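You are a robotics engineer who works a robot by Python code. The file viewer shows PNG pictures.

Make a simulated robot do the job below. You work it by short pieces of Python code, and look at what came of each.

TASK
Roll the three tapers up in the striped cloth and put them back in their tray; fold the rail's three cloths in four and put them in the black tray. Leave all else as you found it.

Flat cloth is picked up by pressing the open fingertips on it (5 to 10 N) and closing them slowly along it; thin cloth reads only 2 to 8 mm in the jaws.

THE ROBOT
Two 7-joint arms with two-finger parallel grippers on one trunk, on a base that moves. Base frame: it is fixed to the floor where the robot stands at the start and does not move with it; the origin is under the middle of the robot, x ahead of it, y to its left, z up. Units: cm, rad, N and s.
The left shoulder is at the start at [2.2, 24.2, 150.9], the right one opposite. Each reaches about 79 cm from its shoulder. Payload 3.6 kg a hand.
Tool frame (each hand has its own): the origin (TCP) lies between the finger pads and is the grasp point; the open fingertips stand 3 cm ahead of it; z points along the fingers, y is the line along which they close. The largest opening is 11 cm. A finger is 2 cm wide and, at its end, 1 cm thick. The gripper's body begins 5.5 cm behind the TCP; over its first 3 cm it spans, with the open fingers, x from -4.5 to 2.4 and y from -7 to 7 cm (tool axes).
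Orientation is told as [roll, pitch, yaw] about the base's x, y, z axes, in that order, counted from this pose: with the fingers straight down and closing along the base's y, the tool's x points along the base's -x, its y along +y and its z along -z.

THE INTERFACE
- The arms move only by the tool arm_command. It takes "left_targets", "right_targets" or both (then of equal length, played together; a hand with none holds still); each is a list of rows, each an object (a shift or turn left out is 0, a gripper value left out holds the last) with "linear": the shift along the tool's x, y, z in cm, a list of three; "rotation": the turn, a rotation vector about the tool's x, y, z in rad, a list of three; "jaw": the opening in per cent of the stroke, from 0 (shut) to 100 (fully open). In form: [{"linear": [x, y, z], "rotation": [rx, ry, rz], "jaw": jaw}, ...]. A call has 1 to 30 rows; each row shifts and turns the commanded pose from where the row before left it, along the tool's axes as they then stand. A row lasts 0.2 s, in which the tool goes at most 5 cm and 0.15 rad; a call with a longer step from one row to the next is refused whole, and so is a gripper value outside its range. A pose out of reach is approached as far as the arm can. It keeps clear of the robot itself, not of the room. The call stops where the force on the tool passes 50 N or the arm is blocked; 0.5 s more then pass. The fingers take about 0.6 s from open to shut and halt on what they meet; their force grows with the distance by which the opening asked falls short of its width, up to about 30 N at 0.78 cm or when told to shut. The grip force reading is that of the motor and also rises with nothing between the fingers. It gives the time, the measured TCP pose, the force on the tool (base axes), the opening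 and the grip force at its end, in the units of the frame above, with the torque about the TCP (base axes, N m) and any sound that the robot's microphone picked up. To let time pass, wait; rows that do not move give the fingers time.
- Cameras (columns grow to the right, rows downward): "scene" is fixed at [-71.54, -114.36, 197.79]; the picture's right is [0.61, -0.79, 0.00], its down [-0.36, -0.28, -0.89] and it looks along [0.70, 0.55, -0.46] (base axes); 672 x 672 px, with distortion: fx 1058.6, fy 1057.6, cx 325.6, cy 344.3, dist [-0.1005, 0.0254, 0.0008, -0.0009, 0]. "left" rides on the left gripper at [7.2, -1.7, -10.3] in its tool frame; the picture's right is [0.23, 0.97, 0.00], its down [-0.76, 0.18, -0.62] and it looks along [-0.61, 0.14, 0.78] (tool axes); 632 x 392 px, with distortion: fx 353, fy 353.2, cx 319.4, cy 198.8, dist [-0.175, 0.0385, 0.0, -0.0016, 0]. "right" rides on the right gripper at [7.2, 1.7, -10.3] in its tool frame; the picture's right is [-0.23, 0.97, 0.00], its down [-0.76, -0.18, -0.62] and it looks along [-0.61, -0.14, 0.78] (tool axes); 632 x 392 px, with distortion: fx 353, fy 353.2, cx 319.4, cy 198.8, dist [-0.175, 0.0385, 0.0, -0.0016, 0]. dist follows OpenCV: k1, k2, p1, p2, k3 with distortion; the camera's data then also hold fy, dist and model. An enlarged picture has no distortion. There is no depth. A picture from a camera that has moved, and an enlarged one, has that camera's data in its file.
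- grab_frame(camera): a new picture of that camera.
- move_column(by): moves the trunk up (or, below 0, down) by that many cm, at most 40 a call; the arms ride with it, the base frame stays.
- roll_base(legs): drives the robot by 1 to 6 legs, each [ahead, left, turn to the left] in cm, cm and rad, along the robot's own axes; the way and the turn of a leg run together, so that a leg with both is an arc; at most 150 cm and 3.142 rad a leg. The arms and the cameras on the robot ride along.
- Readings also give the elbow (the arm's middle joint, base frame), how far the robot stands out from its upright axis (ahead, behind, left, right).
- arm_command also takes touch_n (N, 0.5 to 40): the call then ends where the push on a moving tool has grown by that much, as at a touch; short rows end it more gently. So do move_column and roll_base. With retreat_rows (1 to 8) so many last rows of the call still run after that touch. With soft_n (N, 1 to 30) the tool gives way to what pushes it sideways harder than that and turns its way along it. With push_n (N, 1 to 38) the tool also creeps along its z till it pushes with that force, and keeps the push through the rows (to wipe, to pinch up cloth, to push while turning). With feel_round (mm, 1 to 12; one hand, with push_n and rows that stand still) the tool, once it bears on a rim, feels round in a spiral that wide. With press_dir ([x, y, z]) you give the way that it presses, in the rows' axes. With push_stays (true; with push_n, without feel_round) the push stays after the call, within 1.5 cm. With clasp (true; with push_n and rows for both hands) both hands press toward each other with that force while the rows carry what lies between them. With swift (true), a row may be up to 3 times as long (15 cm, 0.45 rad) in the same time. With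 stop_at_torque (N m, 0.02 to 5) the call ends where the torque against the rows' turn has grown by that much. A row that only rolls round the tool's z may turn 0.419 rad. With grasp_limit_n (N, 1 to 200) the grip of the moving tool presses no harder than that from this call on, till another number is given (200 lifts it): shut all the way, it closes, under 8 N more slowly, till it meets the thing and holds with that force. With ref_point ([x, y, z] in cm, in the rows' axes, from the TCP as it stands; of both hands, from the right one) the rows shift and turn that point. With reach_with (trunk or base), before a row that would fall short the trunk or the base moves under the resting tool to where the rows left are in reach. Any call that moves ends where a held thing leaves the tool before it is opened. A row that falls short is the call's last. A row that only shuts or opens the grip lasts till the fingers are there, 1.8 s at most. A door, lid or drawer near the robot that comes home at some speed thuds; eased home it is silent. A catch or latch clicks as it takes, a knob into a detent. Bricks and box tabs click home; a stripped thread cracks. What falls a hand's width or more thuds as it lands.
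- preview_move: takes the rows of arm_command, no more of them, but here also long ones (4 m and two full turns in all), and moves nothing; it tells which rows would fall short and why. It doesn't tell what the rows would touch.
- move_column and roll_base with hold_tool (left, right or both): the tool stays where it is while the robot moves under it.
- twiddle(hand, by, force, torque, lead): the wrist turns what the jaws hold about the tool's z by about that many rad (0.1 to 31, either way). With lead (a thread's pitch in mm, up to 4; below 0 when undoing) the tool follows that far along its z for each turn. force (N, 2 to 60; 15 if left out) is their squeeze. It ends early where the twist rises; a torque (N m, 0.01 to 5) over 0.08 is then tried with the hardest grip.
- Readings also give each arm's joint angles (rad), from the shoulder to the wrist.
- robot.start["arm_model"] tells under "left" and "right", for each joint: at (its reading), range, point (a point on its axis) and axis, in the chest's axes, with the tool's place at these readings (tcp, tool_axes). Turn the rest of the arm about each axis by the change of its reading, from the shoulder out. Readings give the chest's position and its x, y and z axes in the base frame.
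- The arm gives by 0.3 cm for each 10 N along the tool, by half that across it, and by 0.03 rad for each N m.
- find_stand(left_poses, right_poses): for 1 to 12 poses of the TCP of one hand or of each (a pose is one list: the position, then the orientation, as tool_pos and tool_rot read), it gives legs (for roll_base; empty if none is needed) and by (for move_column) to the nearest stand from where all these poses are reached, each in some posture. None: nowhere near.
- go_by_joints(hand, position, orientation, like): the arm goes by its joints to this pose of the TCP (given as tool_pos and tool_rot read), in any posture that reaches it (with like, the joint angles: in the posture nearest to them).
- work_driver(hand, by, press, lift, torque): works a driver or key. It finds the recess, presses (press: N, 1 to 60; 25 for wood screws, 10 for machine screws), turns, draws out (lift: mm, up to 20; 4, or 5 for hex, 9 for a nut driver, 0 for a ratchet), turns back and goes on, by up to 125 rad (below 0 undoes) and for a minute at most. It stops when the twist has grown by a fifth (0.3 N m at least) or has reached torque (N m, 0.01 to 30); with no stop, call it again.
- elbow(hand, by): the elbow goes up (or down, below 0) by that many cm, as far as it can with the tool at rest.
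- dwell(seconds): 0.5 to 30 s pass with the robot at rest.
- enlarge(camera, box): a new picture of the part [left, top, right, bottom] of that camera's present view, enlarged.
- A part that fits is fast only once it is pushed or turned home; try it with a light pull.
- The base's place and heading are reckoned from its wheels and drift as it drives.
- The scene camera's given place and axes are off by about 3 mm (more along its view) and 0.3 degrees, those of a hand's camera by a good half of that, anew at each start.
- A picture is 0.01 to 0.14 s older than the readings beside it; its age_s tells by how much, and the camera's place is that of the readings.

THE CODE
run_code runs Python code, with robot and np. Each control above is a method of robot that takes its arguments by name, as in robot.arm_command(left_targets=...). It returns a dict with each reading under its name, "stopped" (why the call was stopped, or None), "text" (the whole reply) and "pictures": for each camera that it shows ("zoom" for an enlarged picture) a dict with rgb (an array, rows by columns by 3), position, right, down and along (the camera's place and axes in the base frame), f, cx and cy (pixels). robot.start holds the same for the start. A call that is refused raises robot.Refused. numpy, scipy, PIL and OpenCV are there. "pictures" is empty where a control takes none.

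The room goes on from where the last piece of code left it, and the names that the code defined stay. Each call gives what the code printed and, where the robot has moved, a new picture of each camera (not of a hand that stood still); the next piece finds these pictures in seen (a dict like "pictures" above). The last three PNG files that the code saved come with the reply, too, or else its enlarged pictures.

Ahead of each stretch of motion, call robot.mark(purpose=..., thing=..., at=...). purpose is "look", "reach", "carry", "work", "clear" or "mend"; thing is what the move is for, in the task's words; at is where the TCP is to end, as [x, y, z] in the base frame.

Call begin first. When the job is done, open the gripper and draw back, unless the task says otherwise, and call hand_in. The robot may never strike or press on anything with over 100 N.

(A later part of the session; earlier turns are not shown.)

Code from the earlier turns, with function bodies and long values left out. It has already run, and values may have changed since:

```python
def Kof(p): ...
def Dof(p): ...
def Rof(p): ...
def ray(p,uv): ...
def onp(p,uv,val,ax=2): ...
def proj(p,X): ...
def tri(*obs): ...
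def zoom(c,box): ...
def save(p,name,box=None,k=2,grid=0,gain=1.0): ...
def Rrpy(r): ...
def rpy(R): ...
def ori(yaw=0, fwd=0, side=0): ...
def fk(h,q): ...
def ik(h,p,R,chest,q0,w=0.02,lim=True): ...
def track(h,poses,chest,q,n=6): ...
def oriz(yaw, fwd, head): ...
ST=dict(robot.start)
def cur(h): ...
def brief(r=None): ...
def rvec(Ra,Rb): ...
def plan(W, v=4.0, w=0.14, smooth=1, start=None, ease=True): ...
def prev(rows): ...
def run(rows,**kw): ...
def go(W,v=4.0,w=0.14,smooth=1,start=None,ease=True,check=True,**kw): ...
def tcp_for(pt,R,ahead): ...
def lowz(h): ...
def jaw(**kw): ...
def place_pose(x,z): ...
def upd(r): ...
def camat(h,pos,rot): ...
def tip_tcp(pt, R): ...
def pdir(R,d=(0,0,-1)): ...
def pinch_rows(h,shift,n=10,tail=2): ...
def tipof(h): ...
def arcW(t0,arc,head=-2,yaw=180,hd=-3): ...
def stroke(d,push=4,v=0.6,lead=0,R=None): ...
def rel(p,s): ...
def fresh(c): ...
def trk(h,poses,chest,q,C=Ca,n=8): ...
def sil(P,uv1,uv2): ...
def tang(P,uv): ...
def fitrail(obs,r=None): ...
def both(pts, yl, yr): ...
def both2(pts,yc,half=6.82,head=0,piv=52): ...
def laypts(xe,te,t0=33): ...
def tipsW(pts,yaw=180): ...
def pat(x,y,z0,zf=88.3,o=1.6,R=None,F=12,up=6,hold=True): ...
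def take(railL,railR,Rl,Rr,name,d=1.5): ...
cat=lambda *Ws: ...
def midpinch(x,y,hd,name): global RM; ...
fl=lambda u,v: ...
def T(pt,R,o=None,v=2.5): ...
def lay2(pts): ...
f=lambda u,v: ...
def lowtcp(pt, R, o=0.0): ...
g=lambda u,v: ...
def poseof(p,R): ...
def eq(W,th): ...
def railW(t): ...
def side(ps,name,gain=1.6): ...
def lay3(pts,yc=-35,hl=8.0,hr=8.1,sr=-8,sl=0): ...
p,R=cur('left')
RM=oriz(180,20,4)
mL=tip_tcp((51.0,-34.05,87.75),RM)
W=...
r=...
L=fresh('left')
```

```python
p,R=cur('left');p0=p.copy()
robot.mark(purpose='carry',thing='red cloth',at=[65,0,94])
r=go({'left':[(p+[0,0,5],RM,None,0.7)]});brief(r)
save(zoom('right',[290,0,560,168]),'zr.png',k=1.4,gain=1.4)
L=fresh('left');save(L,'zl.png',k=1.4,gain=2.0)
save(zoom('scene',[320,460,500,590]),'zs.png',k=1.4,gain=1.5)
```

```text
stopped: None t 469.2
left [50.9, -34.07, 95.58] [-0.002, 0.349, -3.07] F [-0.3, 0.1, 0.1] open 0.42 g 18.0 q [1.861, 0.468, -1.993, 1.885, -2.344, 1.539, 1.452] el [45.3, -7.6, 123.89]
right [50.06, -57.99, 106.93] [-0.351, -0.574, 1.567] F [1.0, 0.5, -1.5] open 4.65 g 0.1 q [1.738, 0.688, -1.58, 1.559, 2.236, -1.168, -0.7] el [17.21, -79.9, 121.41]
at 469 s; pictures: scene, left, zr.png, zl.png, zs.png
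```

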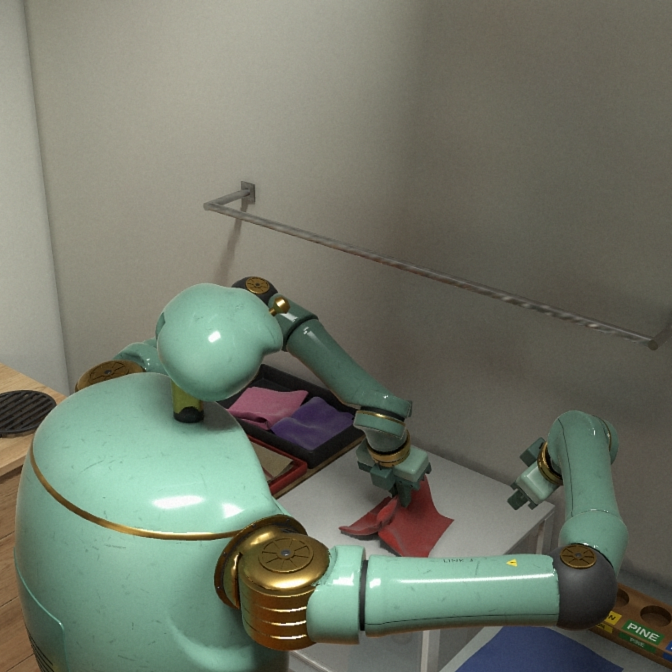

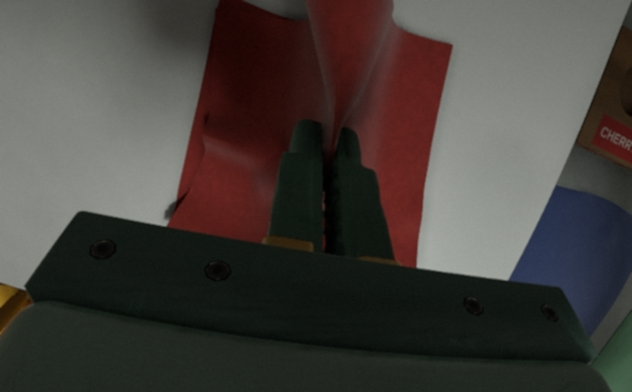

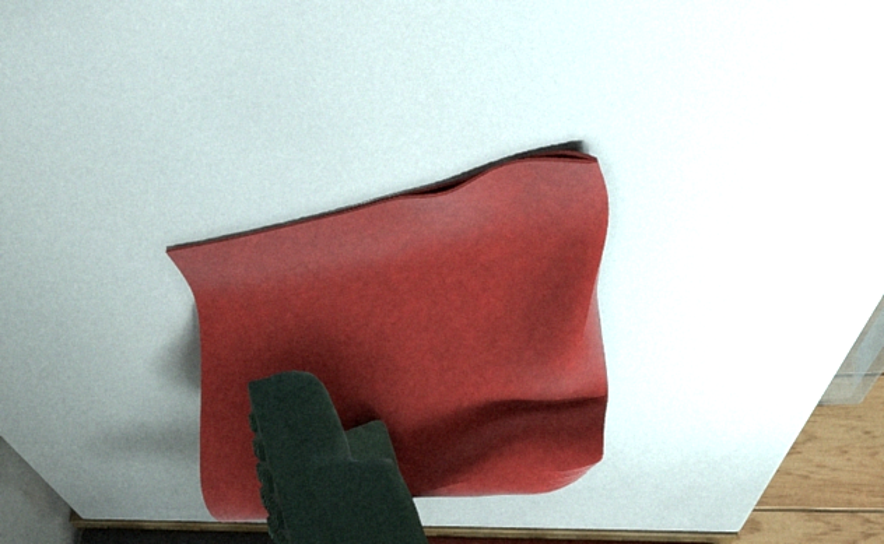

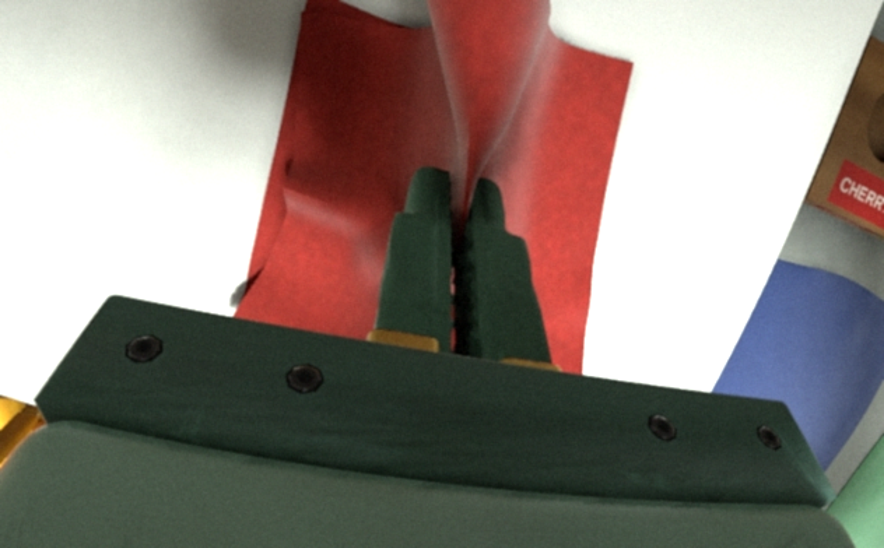

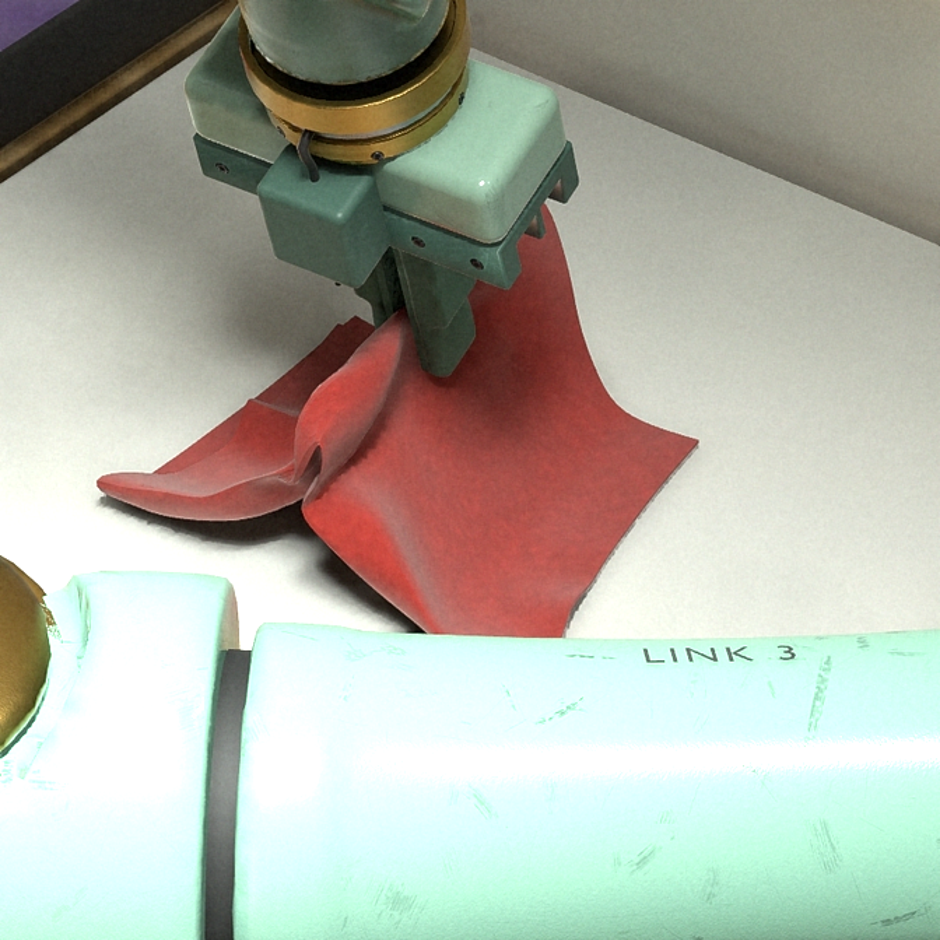

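```python
r=go({'left':[(p0+[0,0,12],RM,None,1.0)]});brief(r)
save(zoom('right',[270,0,570,186]),'zr.png',k=1.4,gain=1.4)
L=fresh('left');save(L,'zl.png',k=1.4,gain=2.0)
Z=zoom('scene',[320,430,500,580]);save(Z,'zs.png',k=1.4,gain=1.5)
```

```text
stopped: None t 471.4
left [50.96, -34.08, 102.94] [-0.002, 0.349, -3.068] F [-0.4, 0.0, 0.1] open 0.42 g 17.3 q [2.005, 0.492, -1.923, 1.909, -2.222, 1.641, 1.34] el [44.5, -6.6, 128.2]
right [50.05, -57.99, 106.93] [-0.351, -0.574, 1.567] F [0.9, 0.5, -1.6] open 4.65 g 0.1 q [1.738, 0.688, -1.58, 1.559, 2.236, -1.168, -0.7] el [17.21, -79.9, 121.41]
at 472 s; pictures: scene, left, zr.png, zl.png, zs.png
```

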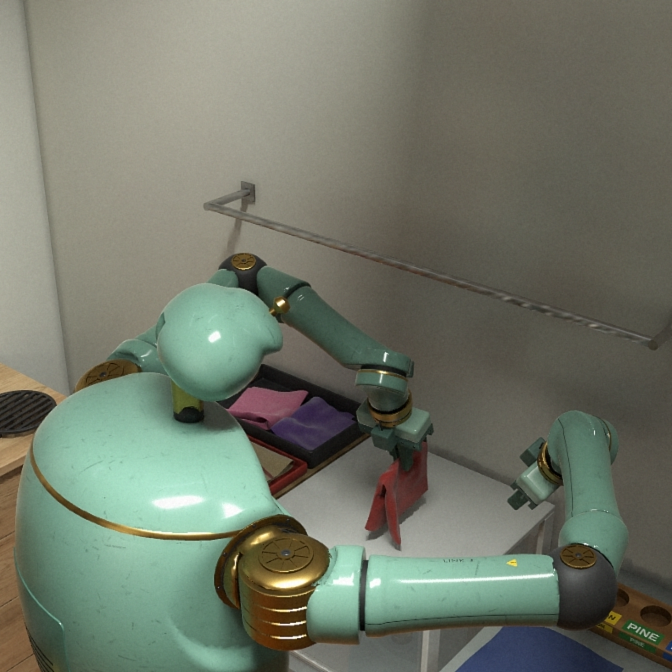

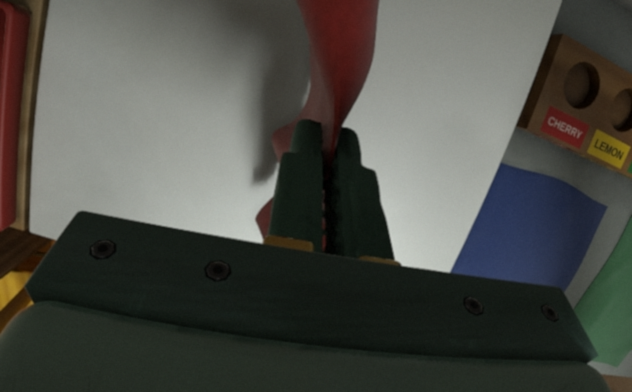

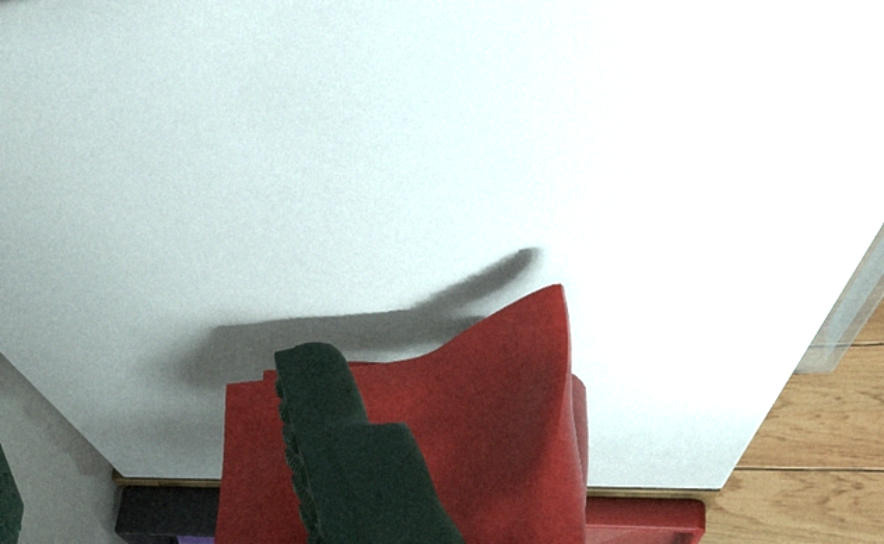

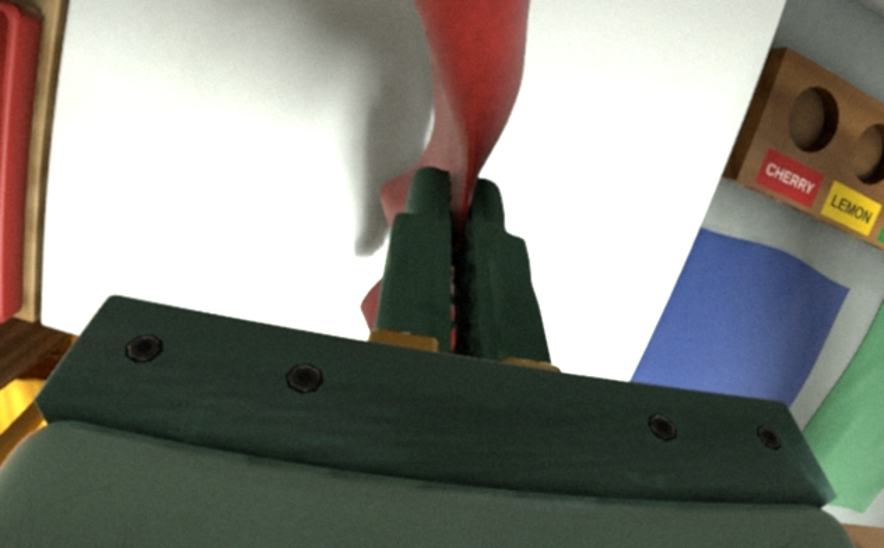

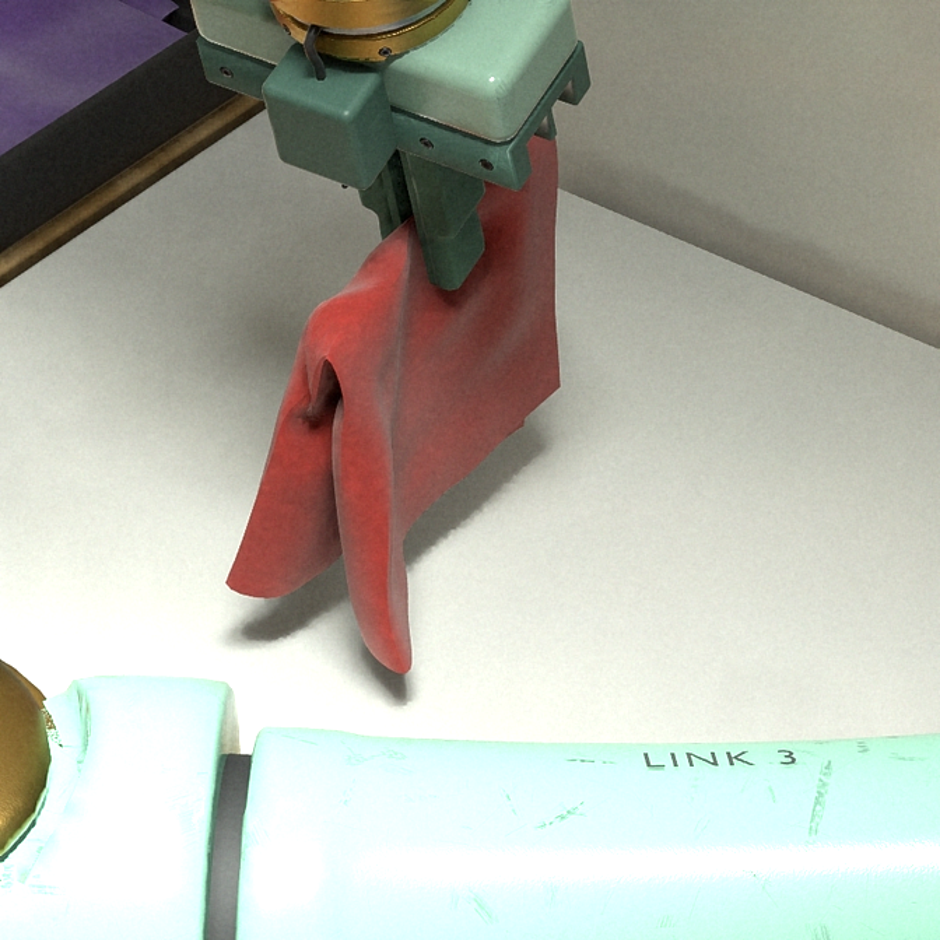

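```python
Rr_=fresh('right');L=fresh('left');k=lambda u,v:(u/1.4,v/1.4)
print('tip',tipof('left'))
print('near right',tri((Z,k(407,672)),(Rr_,g(560,284))))
print('far right',tri((Z,k(560,387)),(Rr_,g(226,385))))
print('near left',tri((Z,k(227,583)),(Rr_,g(585,392))),onp(Z,k(227,583),-31.5,1))
print('crest near',onp(Z,k(325,358),-34.5,1),onp(Z,k(322,300),-34.5,1),'far',onp(Z,k(550,140),-33.6,1))
print('check tip in scene',proj(Z,tipof('left')+np.array([0,-1.2,0]))*1.4)
am=robot.start['arm_model']['left'];print(am.keys() if isinstance(am,dict) else type(am))
print({k_:v for k_,v in am.items() if k_!='joints'} if isinstance(am,dict) else '')
print(am.get('joints'))
```

```text
tip [ 51.05 -34.07  99.78]
near right (array([ 45.71, -38.18,  90.36]), [0.75, 0.75])
far right (array([ 57.8 , -36.11,  93.22]), [0.4, 0.4])
near left (array([ 44.94, -31.81,  91.23]), [0.66, 0.66]) [ 45.44 -31.5   89.97]
crest near [ 46.24 -34.5   99.53] [ 45.98 -34.5  101.84] far [ 60.41 -33.6  100.09]
check tip in scene [[432.28 291.32]]
dict_keys(['at', 'range', 'point', 'axis', 'slides', 'tcp', 'tool_axes'])
{'at': [1.95826, 0.30212, -1.63276, 1.5982, -1.85354, 1.97676, -2.49076], 'range': [[-1.15192, 2.96706], [-0.40143, 2.56563], [-2.56563, 2.56563], [0.03491, 2.51327], [-2.86234, 2.86234], [-2.86234, 2.86234], [-3.00197, 3.00197]], 'point': [[1.95, 17.39, 0.02], [1.95, 24.19, 0.02], [10.22, 26.98, 3.4], [30.39, 30.7, 11.45], [35.52, 22.64, 12.92], [40.88, 3.82, 13.81], [40.9, 3.83, 8.31]], 'axis': [[0.0, -1.0, 0.0001], [-0.3782, 0.0001, 0.9257], [-0.8838, -0.2976, -0.361], [0.3604, 0.0589, -0.9309], [-0.2739, 0.9607, -0.0453], [0.5174, 0.6919, 0.5036], [-0.004, -0.0019, 1.0]], 'slides': [False, False, False, False, False, False, False], 'tcp': [40.96, 3.86, -5.19], 'tool_axes': [[-1.0, -0.0075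, -0.0041], [-0.0075, 1.0, 0.0019], [0.004, 0.0019, -1.0]]}
None
at 473 s; pictures: none, as the robot has not moved
```

```python
x=65.9
P=[(57,-29,100.8,17,-4,None,2.2),(x-1,-21,100.2,14,-14,None,2.0)]
P2=[(x,-16,98.6,14,-20,None,1.5),(x,-11.5,97.4,14,-26,None,1.2),(x,-7.5,96,14,-29,None,1.2),(x,-4,93.6,14,-31,None,1.0),(x,-1.2,91.4,14,-32,None,0.8)]
print(prev(plan({'left':tipsW(P+P2+[(x,3,94,14,-30,2.6,1)])})))
r=go({'left':tipsW(P)},v=2.5,grasp_limit_n=18);brief(r)
L=fresh('left');save(L,'zl.png',k=2,gain=2.4,grid=50)
Z=zoom('scene',[270,360,450,520]);save(Z,'zs.png',k=1.4,gain=1.7)
save(zoom('right',[250,60,470,197]),'zr.png',k=1.4,gain=1.6)
```

```text
every row is in reach
stopped: None t 475.3
left [64.25, -20.39, 102.97] [0.249, 0.241, -3.089] F [0.0, 0.1, 0.0] open 0.38 g 17.6 q [1.916, 0.935, -1.859, 1.613, -1.899, 1.316, 0.661] el [41.31, 6.31, 124.0]
right [50.07, -57.99, 106.92] [-0.349, -0.575, 1.567] F [1.3, 0.5, -1.9] open 4.65 g 0.1 q [1.742, 0.688, -1.58, 1.56, 2.236, -1.169, -0.696] el [17.21, -79.9, 121.41]
at 476 s; pictures: scene, left, zl.png, zs.png, zr.png
```

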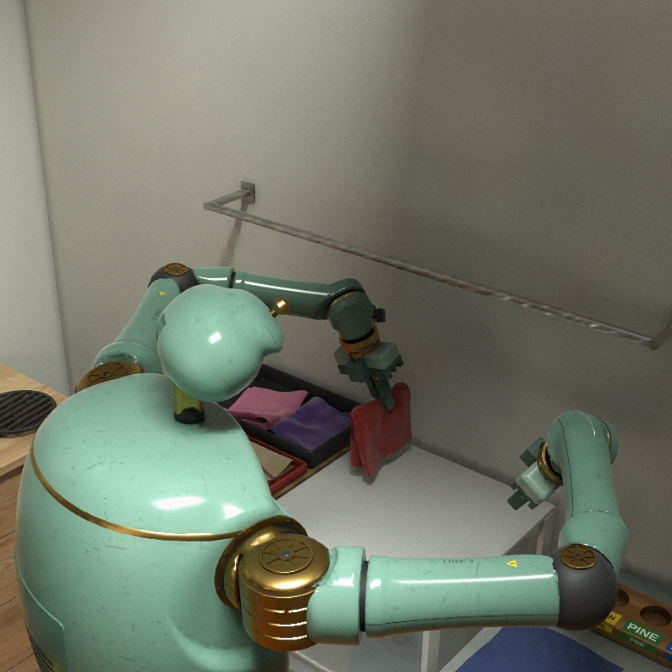

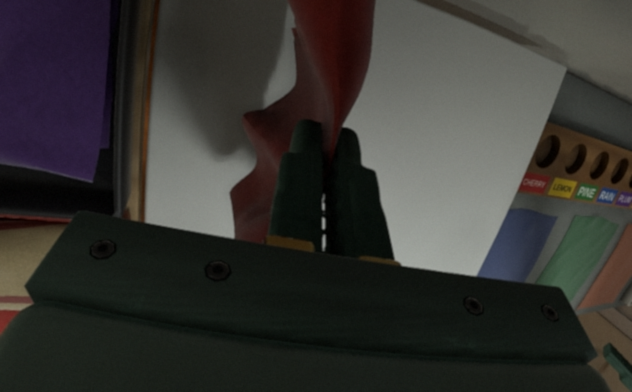

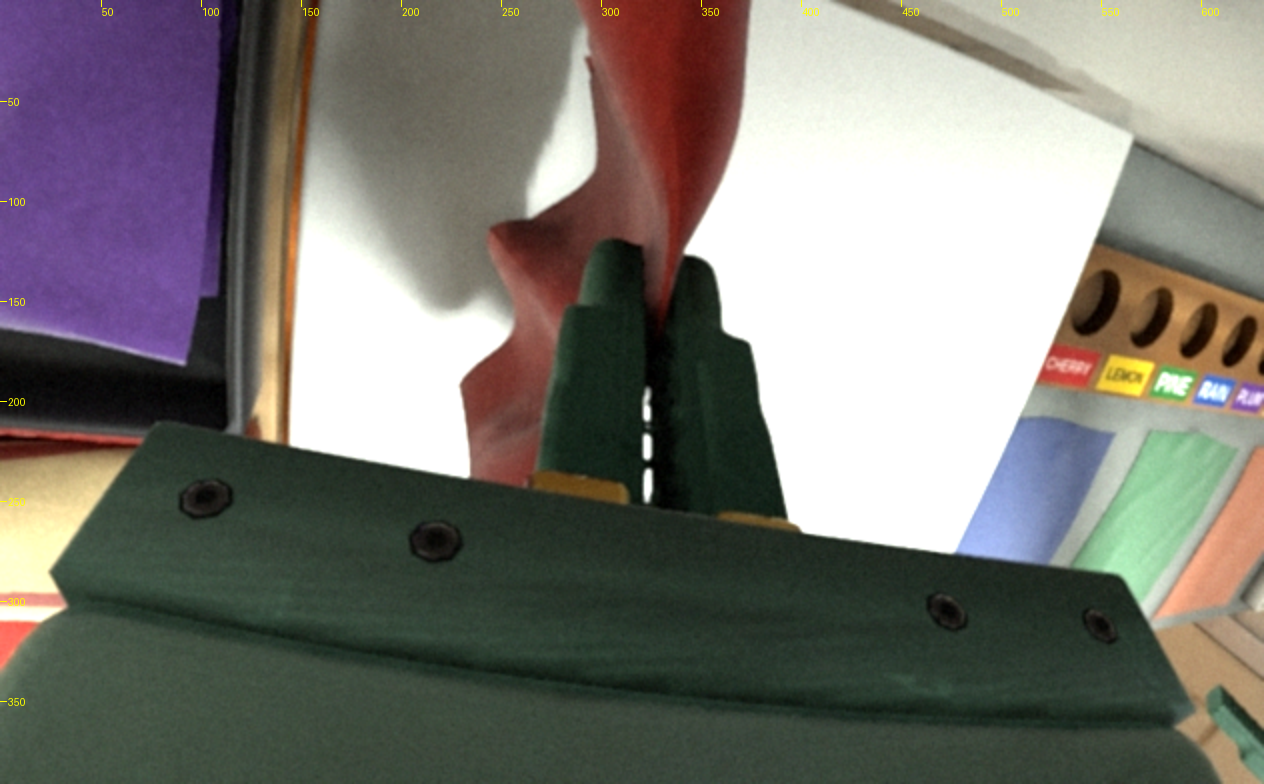

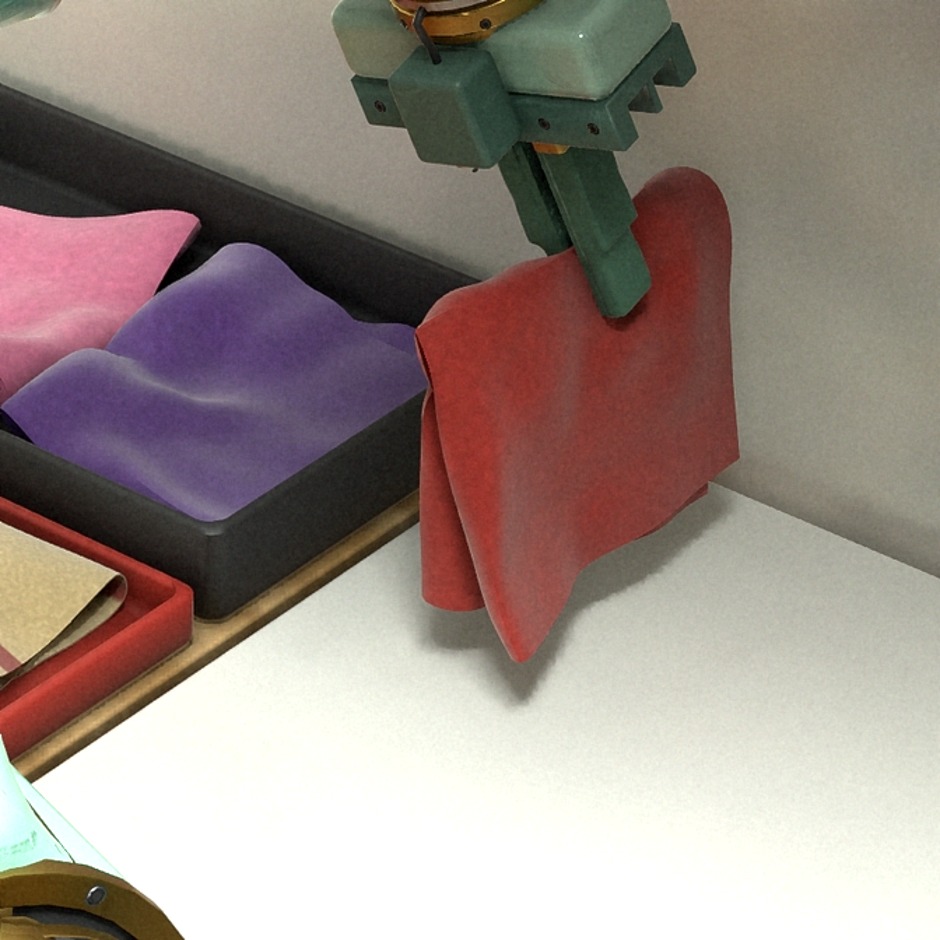

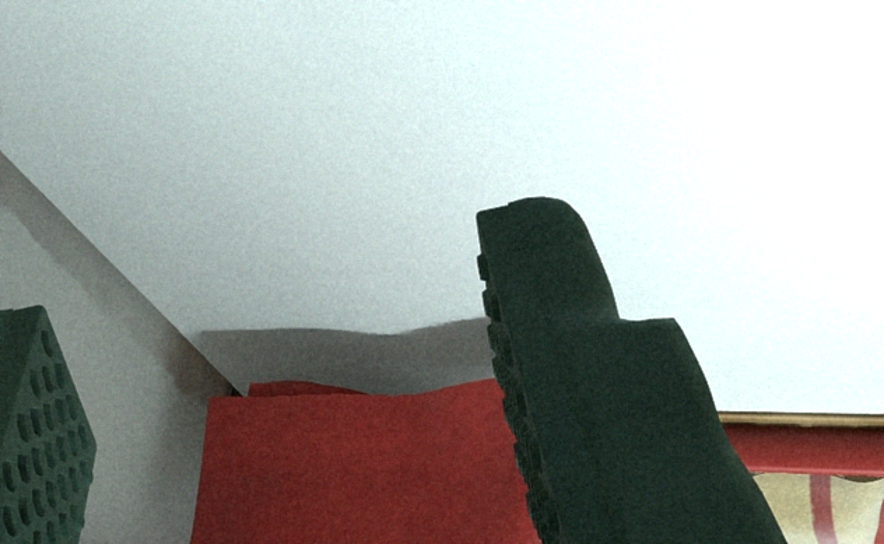

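```python
print('tray corner',onp(L,(119,213),91.8).round(1),'rim',onp(L,(126,5),91.8).round(1),'purple corner',onp(L,(92,181),89.5).round(1),'unit far edge',onp(L,(420,0),87.6).round(1))
Rr_=fresh('right');g2=lambda u,v:(250+u/1.4*220/632,60+v/1.4*220/632)
print('far corner',tri((Z,k(739,458)),(Rr_,g2(208,398))),onp(Rr_,g2(208,398),-22.5,1).round(1))
print('near',onp(Z,k(522,660),-24.5,1).round(1),onp(Z,k(424,600),-18.5,1).round(1),'crest',onp(Z,k(417,332),-20.5,1).round(1),onp(Z,k(700,170),-20.3,1).round(1))
print('tray corner in scene',onp(Z,k(213,528),91.8).round(1))
```

```text
tray corner [ 56.3 -11.3  91.8] rim [ 69.2 -11.5  91.8] purple corner [57.4 -9.  89.5] unit far edge [ 74.2 -31.4  87.6]
far corner (array([ 69.29, -24.89,  92.65]), [0.47, 0.47]) [ 70.3 -22.5  91.3]
near [ 57.  -24.5  91. ] [ 59.5 -18.5  89.7] crest [ 56.1 -20.5 103. ] [ 73.4 -20.3 101.5]
tray corner in scene [ 56.  -11.8  91.8]
at 476 s; pictures: none, as the robot has not moved
```

```python
x=66.2
P2=[(x,-16,98.8,14,-20,None,1.5),(x,-11.5,97.4,14,-26,None,1.2),(x,-7.5,96,14,-29,None,1.1),(x,-4,93.6,15,-31,None,0.9),(x,-1.0,91.4,16,-32,None,0.7)]
r=go({'left':tipsW(P2)},v=2,grasp_limit_n=18);brief(r)
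save(fresh('left'),'zl.png',k=1.4,gain=2.4)
save(zoom('scene',[220,350,400,490]),'zs.png',k=1.4,gain=1.8)
save(zoom('right',[290,130,440,223]),'zr.png',k=1.4,gain=2.0)
```

```text
stopped: None t 481.6
left [65.31, 0.56, 93.76] [0.583, 0.234, -2.986] F [0.1, -0.4, 0.5] open 0.38 g 17.7 q [1.51, 1.346, -1.7, 1.321, -1.237, 1.007, -0.166] el [32.99, 15.8, 118.09]
right [50.05, -58.03, 106.97] [-0.351, -0.574, 1.567] F [0.9, 0.9, -1.7] open 4.65 g 0.0 q [1.742, 0.689, -1.578, 1.559, 2.238, -1.171, -0.698] el [17.2, -80.0, 121.42]
at 482 s; pictures: scene, left, zl.png, zs.png, zr.png
```

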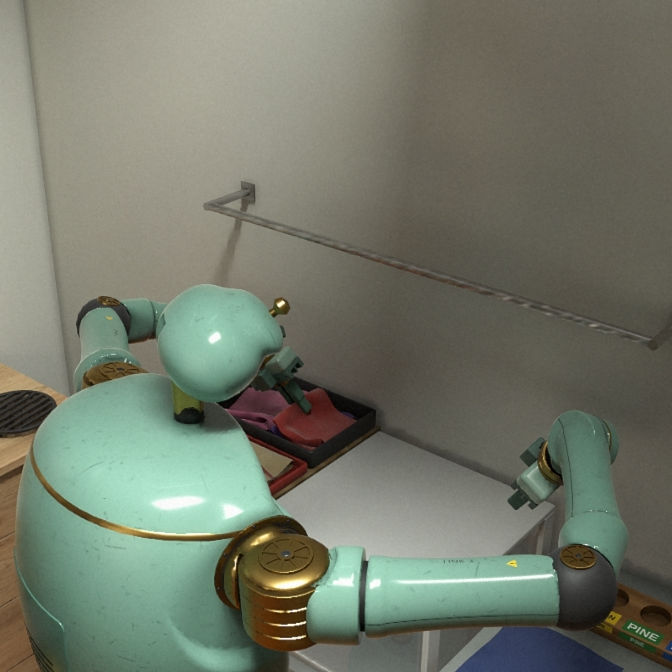

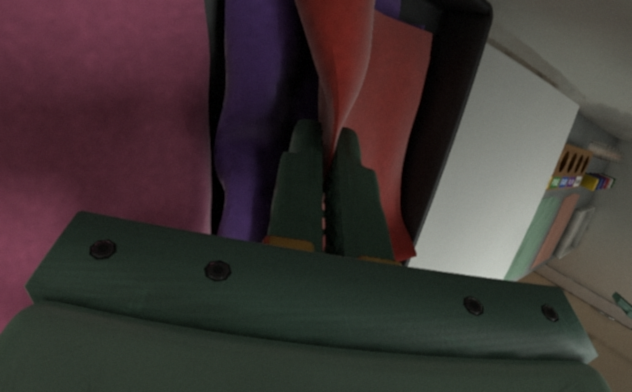

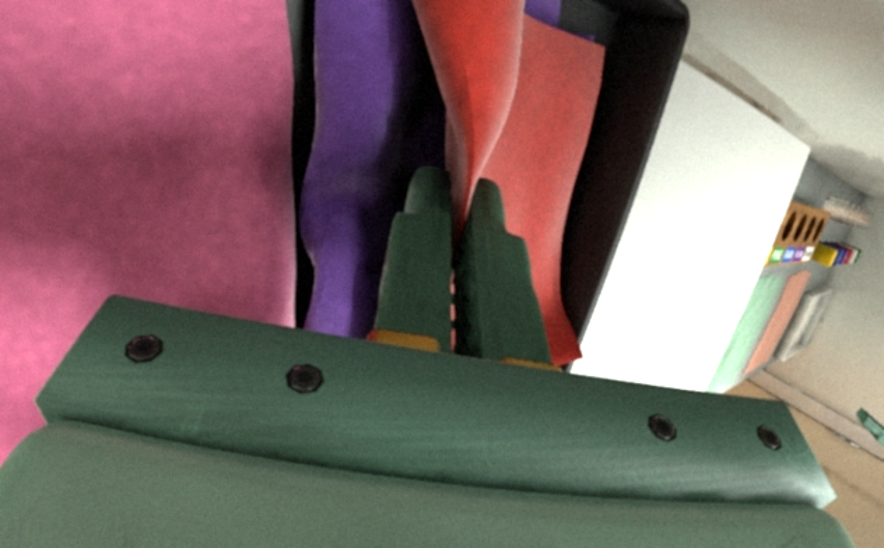

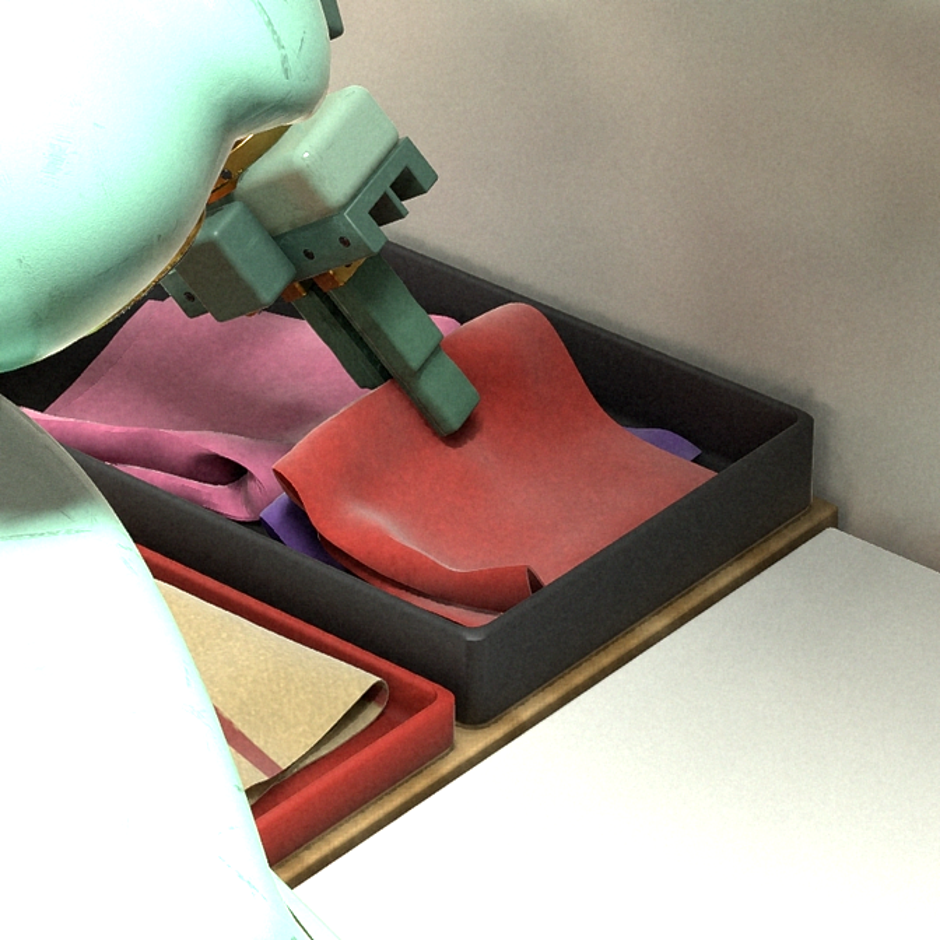

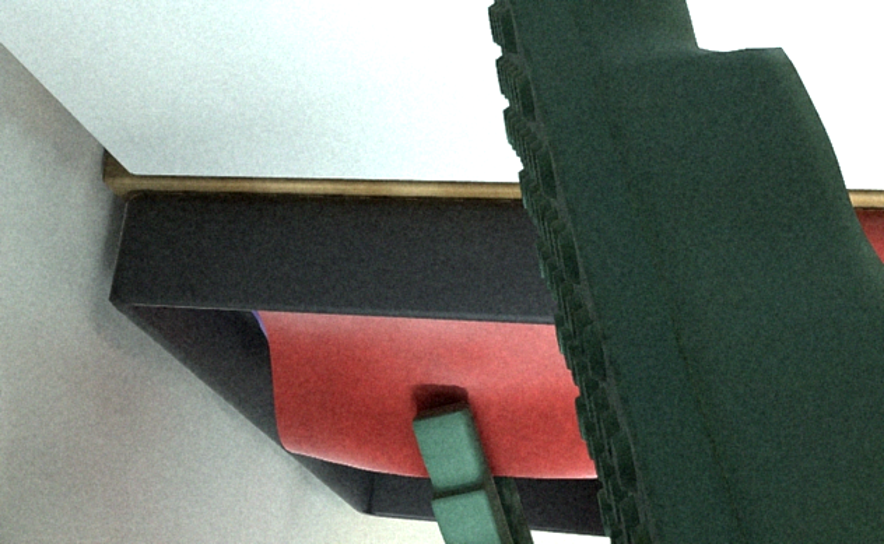

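```python
P=[(x,-0.4,91.3,16,-32,None,0.5),(x,0.3,91.5,16,-32,1.8,0.3),(x,1.7,92.2,16,-32,2.6,0.6),(x,3.8,93.8,16,-30,2.6,1.0),(x-1.5,2.5,98.5,18,-16,2.2,2)]
robot.mark(purpose='clear',thing='red cloth',at=[63.8,3.3,101.3])
r=go({'left':tipsW(P)},v=2);brief(r)
L=fresh('left');save(L,'zl.png',k=2,gain=2.4,grid=50)
Z=zoom('scene',[220,350,400,490]);save(Z,'zs.png',k=1.4,gain=1.8)
ZR=zoom('right',[290,130,440,223]);save(ZR,'zr.png',k=1.4,gain=2.0)
```

```text
stopped: None t 484.7
left [63.8, 3.19, 101.29] [0.29, 0.3, -3.052] F [0.1, -0.2, 0.3] open 2.31 g 0.1 q [1.787, 1.447, -1.726, 1.55, -1.803, 1.3, 0.084] el [30.58, 17.61, 120.69]
right [50.06, -58.04, 106.95] [-0.349, -0.574, 1.567] F [1.2, 0.6, -1.9] open 4.65 g 0.1 q [1.737, 0.688, -1.58, 1.557, 2.236, -1.168, -0.702] el [17.21, -79.9, 121.53]
at 485 s; pictures: scene, left, zl.png, zs.png, zr.png
```

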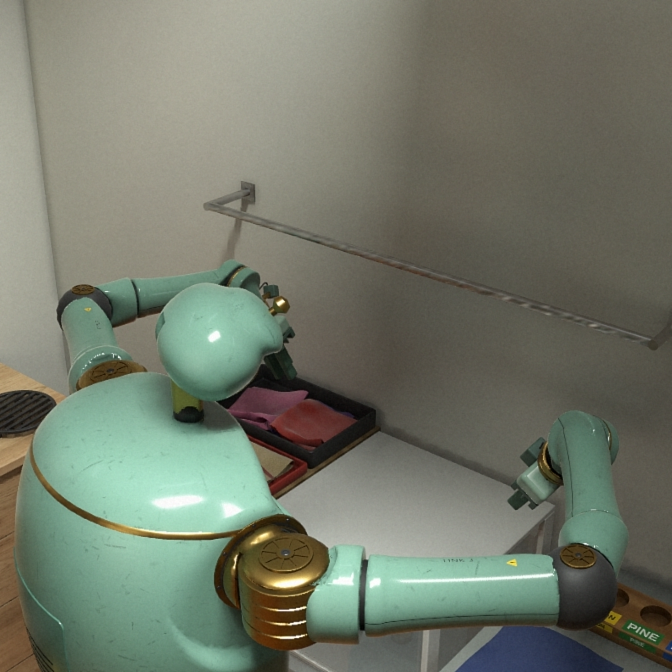

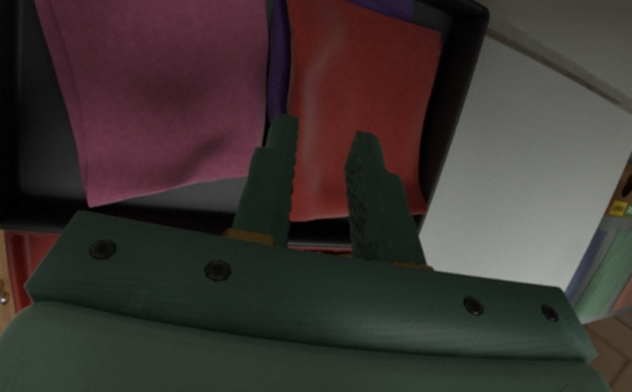

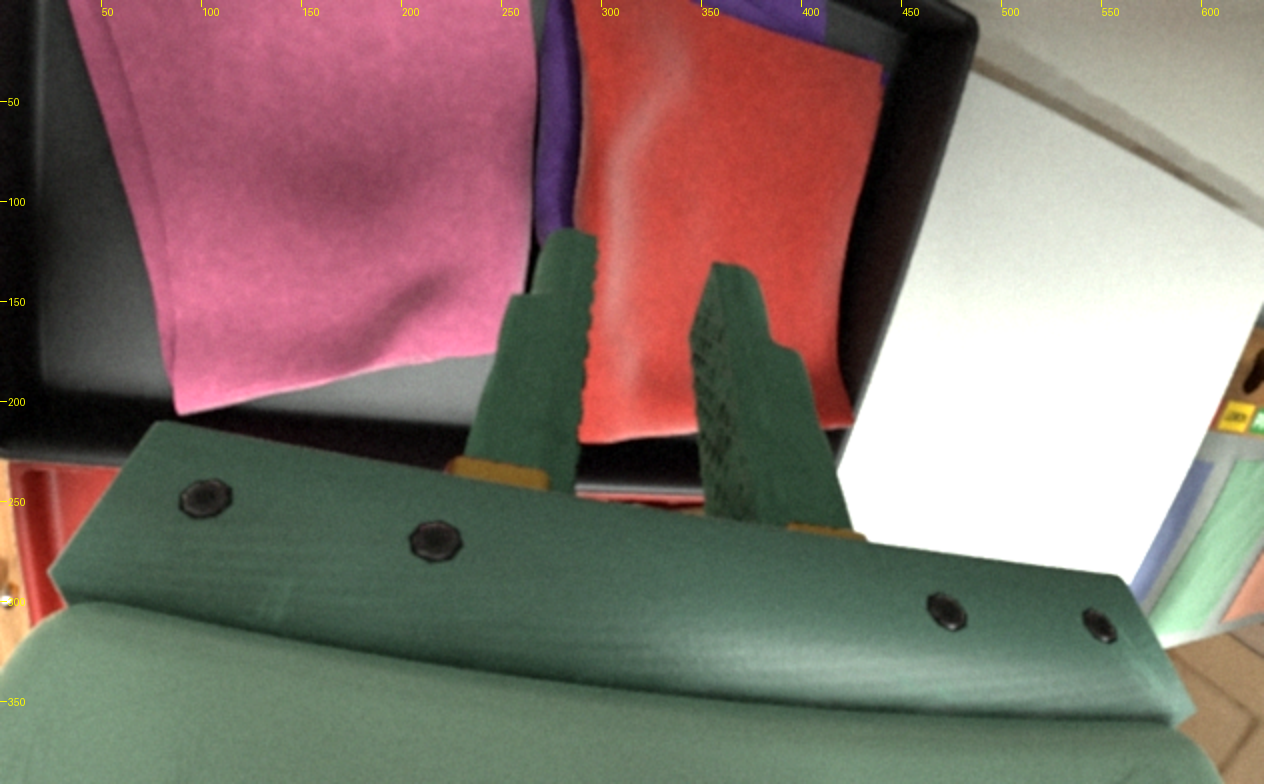

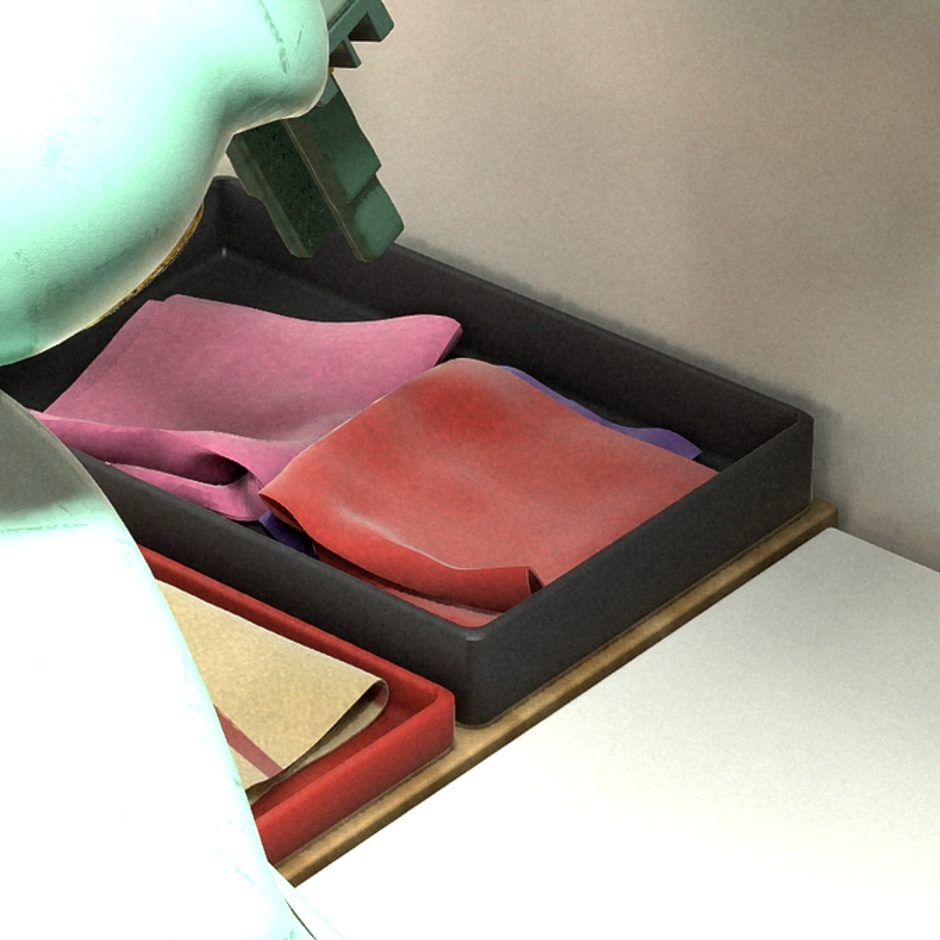

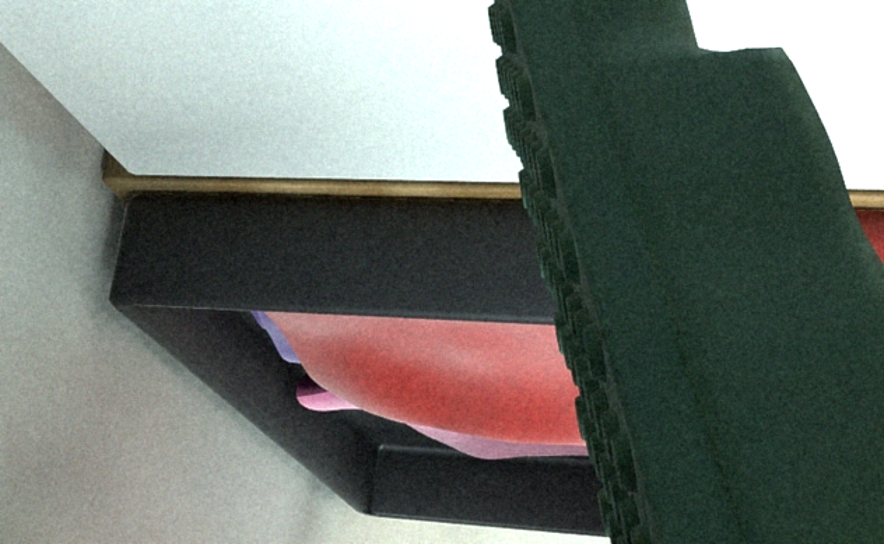

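```python
print('curl corner',tri((Z,k(528,567)),(L,(426,212))))
print('fold near corner',tri((Z,k(260,492)),(L,(290,220))))
for uv in [(330,393),(420,425),(500,438),(570,443)]: print(uv,[onp(ZR,k(*uv),y,1).round(1).tolist() for y in(1,2.5)])
for uv in [(290,10),(289,100),(440,31),(420,150),(345,0),(347,215)]: print(uv,[onp(L,uv,z).round(1).tolist() for z in(89.5,92)])
print('rim ref',[onp(ZR,k(*uv),-11.5,1).round(1).tolist() for uv in[(300,312),(540,322)]])
print('pink near corner',tri((Z,k(30,410)),(L,(88,206))),'pink far fold',[onp(ZR,k(300,397),4,1).round(1).tolist(),onp(ZR,k(490,458),10,1).round(1).tolist()])
save(zoom('scene',[225,395,335,460]),'zs.png',k=1.4,gain=1.9)
```

```text
curl corner (array([ 59.5 , -10.82,  92.24]), [0.52, 0.52])
fold near corner (array([58.06,  0.32, 92.08]), [0.34, 0.34])
(330, 393) [[70.5, 1.0, 90.4], [71.0, 2.5, 89.9]]
(420, 425) [[66.7, 1.0, 91.4], [67.2, 2.5, 91.0]]
(500, 438) [[63.6, 1.0, 91.8], [64.1, 2.5, 91.4]]
(570, 443) [[61.1, 1.0, 91.8], [61.4, 2.5, 91.4]]
(290, 10) [[70.9, 2.5, 89.5], [70.5, 3.2, 92.0]]
(289, 100) [[65.3, 1.5, 89.5], [65.6, 2.2, 92.0]]
(440, 31) [[72.6, -8.8, 89.5], [72.1, -6.9, 92.0]]
(420, 150) [[63.5, -10.1, 89.5], [63.9, -8.1, 92.0]]
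(345, 0) [[72.4, -0.9, 89.5], [71.9, 0.1, 92.0]]
(347, 215) [[57.3, -5.0, 89.5], [58.4, -3.6, 92.0]]
rim ref [[67.3, -11.5, 91.3], [59.5, -11.5, 91.4]]
pink near corner (array([58.18, 12.38, 91.5 ]), [0.79, 0.79]) pink far fold [[72.8, 4.0, 89.7], [66.4, 10.0, 90.2]]
at 485 s; pictures: zs.png
```

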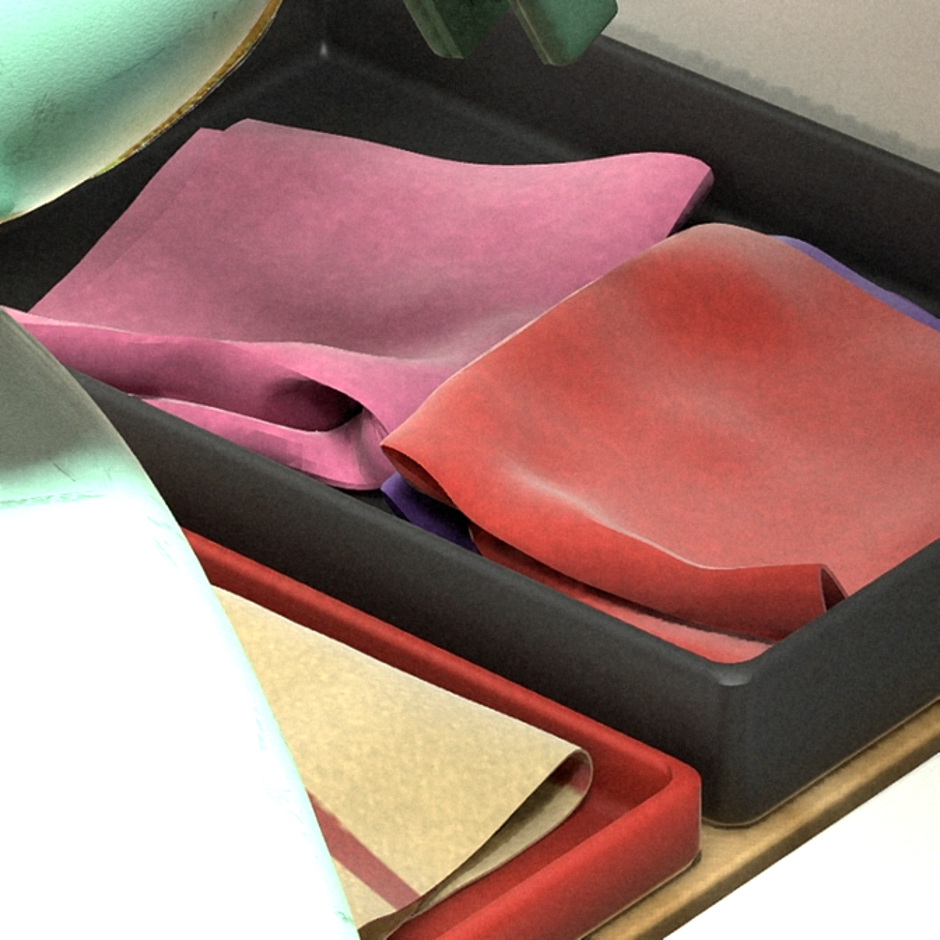

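```python
L_prev=L
RS=oriz(180,12,0)
tc=lambda x_,y_,z_:tip_tcp((x_,y_,z_),RS)
W={'left':[(tc(62.3,-7.5,94.5),RS,0.3,2.5),(tc(61.8,-8.3,90.5),RS,0.3,1.2),(tc(60,-8.3,90.2),RS,None,0.6),(tc(59.0,-8.3,89.8),RS,None,0.5)]}
robot.mark(purpose='work',thing='red cloth',at=tc(58.9,-8.3,89).tolist())
r=go(W,v=2,grasp_limit_n=10);print(r['stopped'],ST['left_force'],lowz('left'))
r=go({'left':[(tc(58.9,-8.3,88.6),RS)]},v=0.3,ease=False,touch_n=8);print(r['stopped'],ST['left_force'],lowz('left'))
r=go({'left':[(tc(59.0,-8.2,91),RS,None,0.8),(tc(59.8,-6,94.5),RS,1.2,1.5),(tc(61,-0.6,94.3),RS,1.6,2)]});brief(r)
L=fresh('left');save(L,'zl.png',k=2,gain=2.4,grid=50)
Z=zoom('scene',[225,385,365,475]);save(Z,'zs.png',k=1.4,gain=1.9)
```

```text
None [0.3, -0.1, 0.4] 89.81494115792721
None [-0.8, -0.6, 7.1] 88.78428845075538
stopped: None t 492.0
left [61.29, -0.55, 97.23] [-0.003, 0.202, -3.134] F [-0.4, -0.2, 0.3] open 1.65 g 0.1 q [1.754, 1.321, -1.791, 1.684, -2.149, 1.489, 0.304] el [33.7, 15.31, 120.68]
right [50.05, -58.05, 106.97] [-0.351, -0.574, 1.567] F [1.4, 0.3, -1.2] open 4.65 g 0.1 q [1.733, 0.688, -1.58, 1.553, 2.234, -1.164, -0.705] el [17.21, -79.91, 121.6]
at 492 s; pictures: scene, left, zl.png, zs.png
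```

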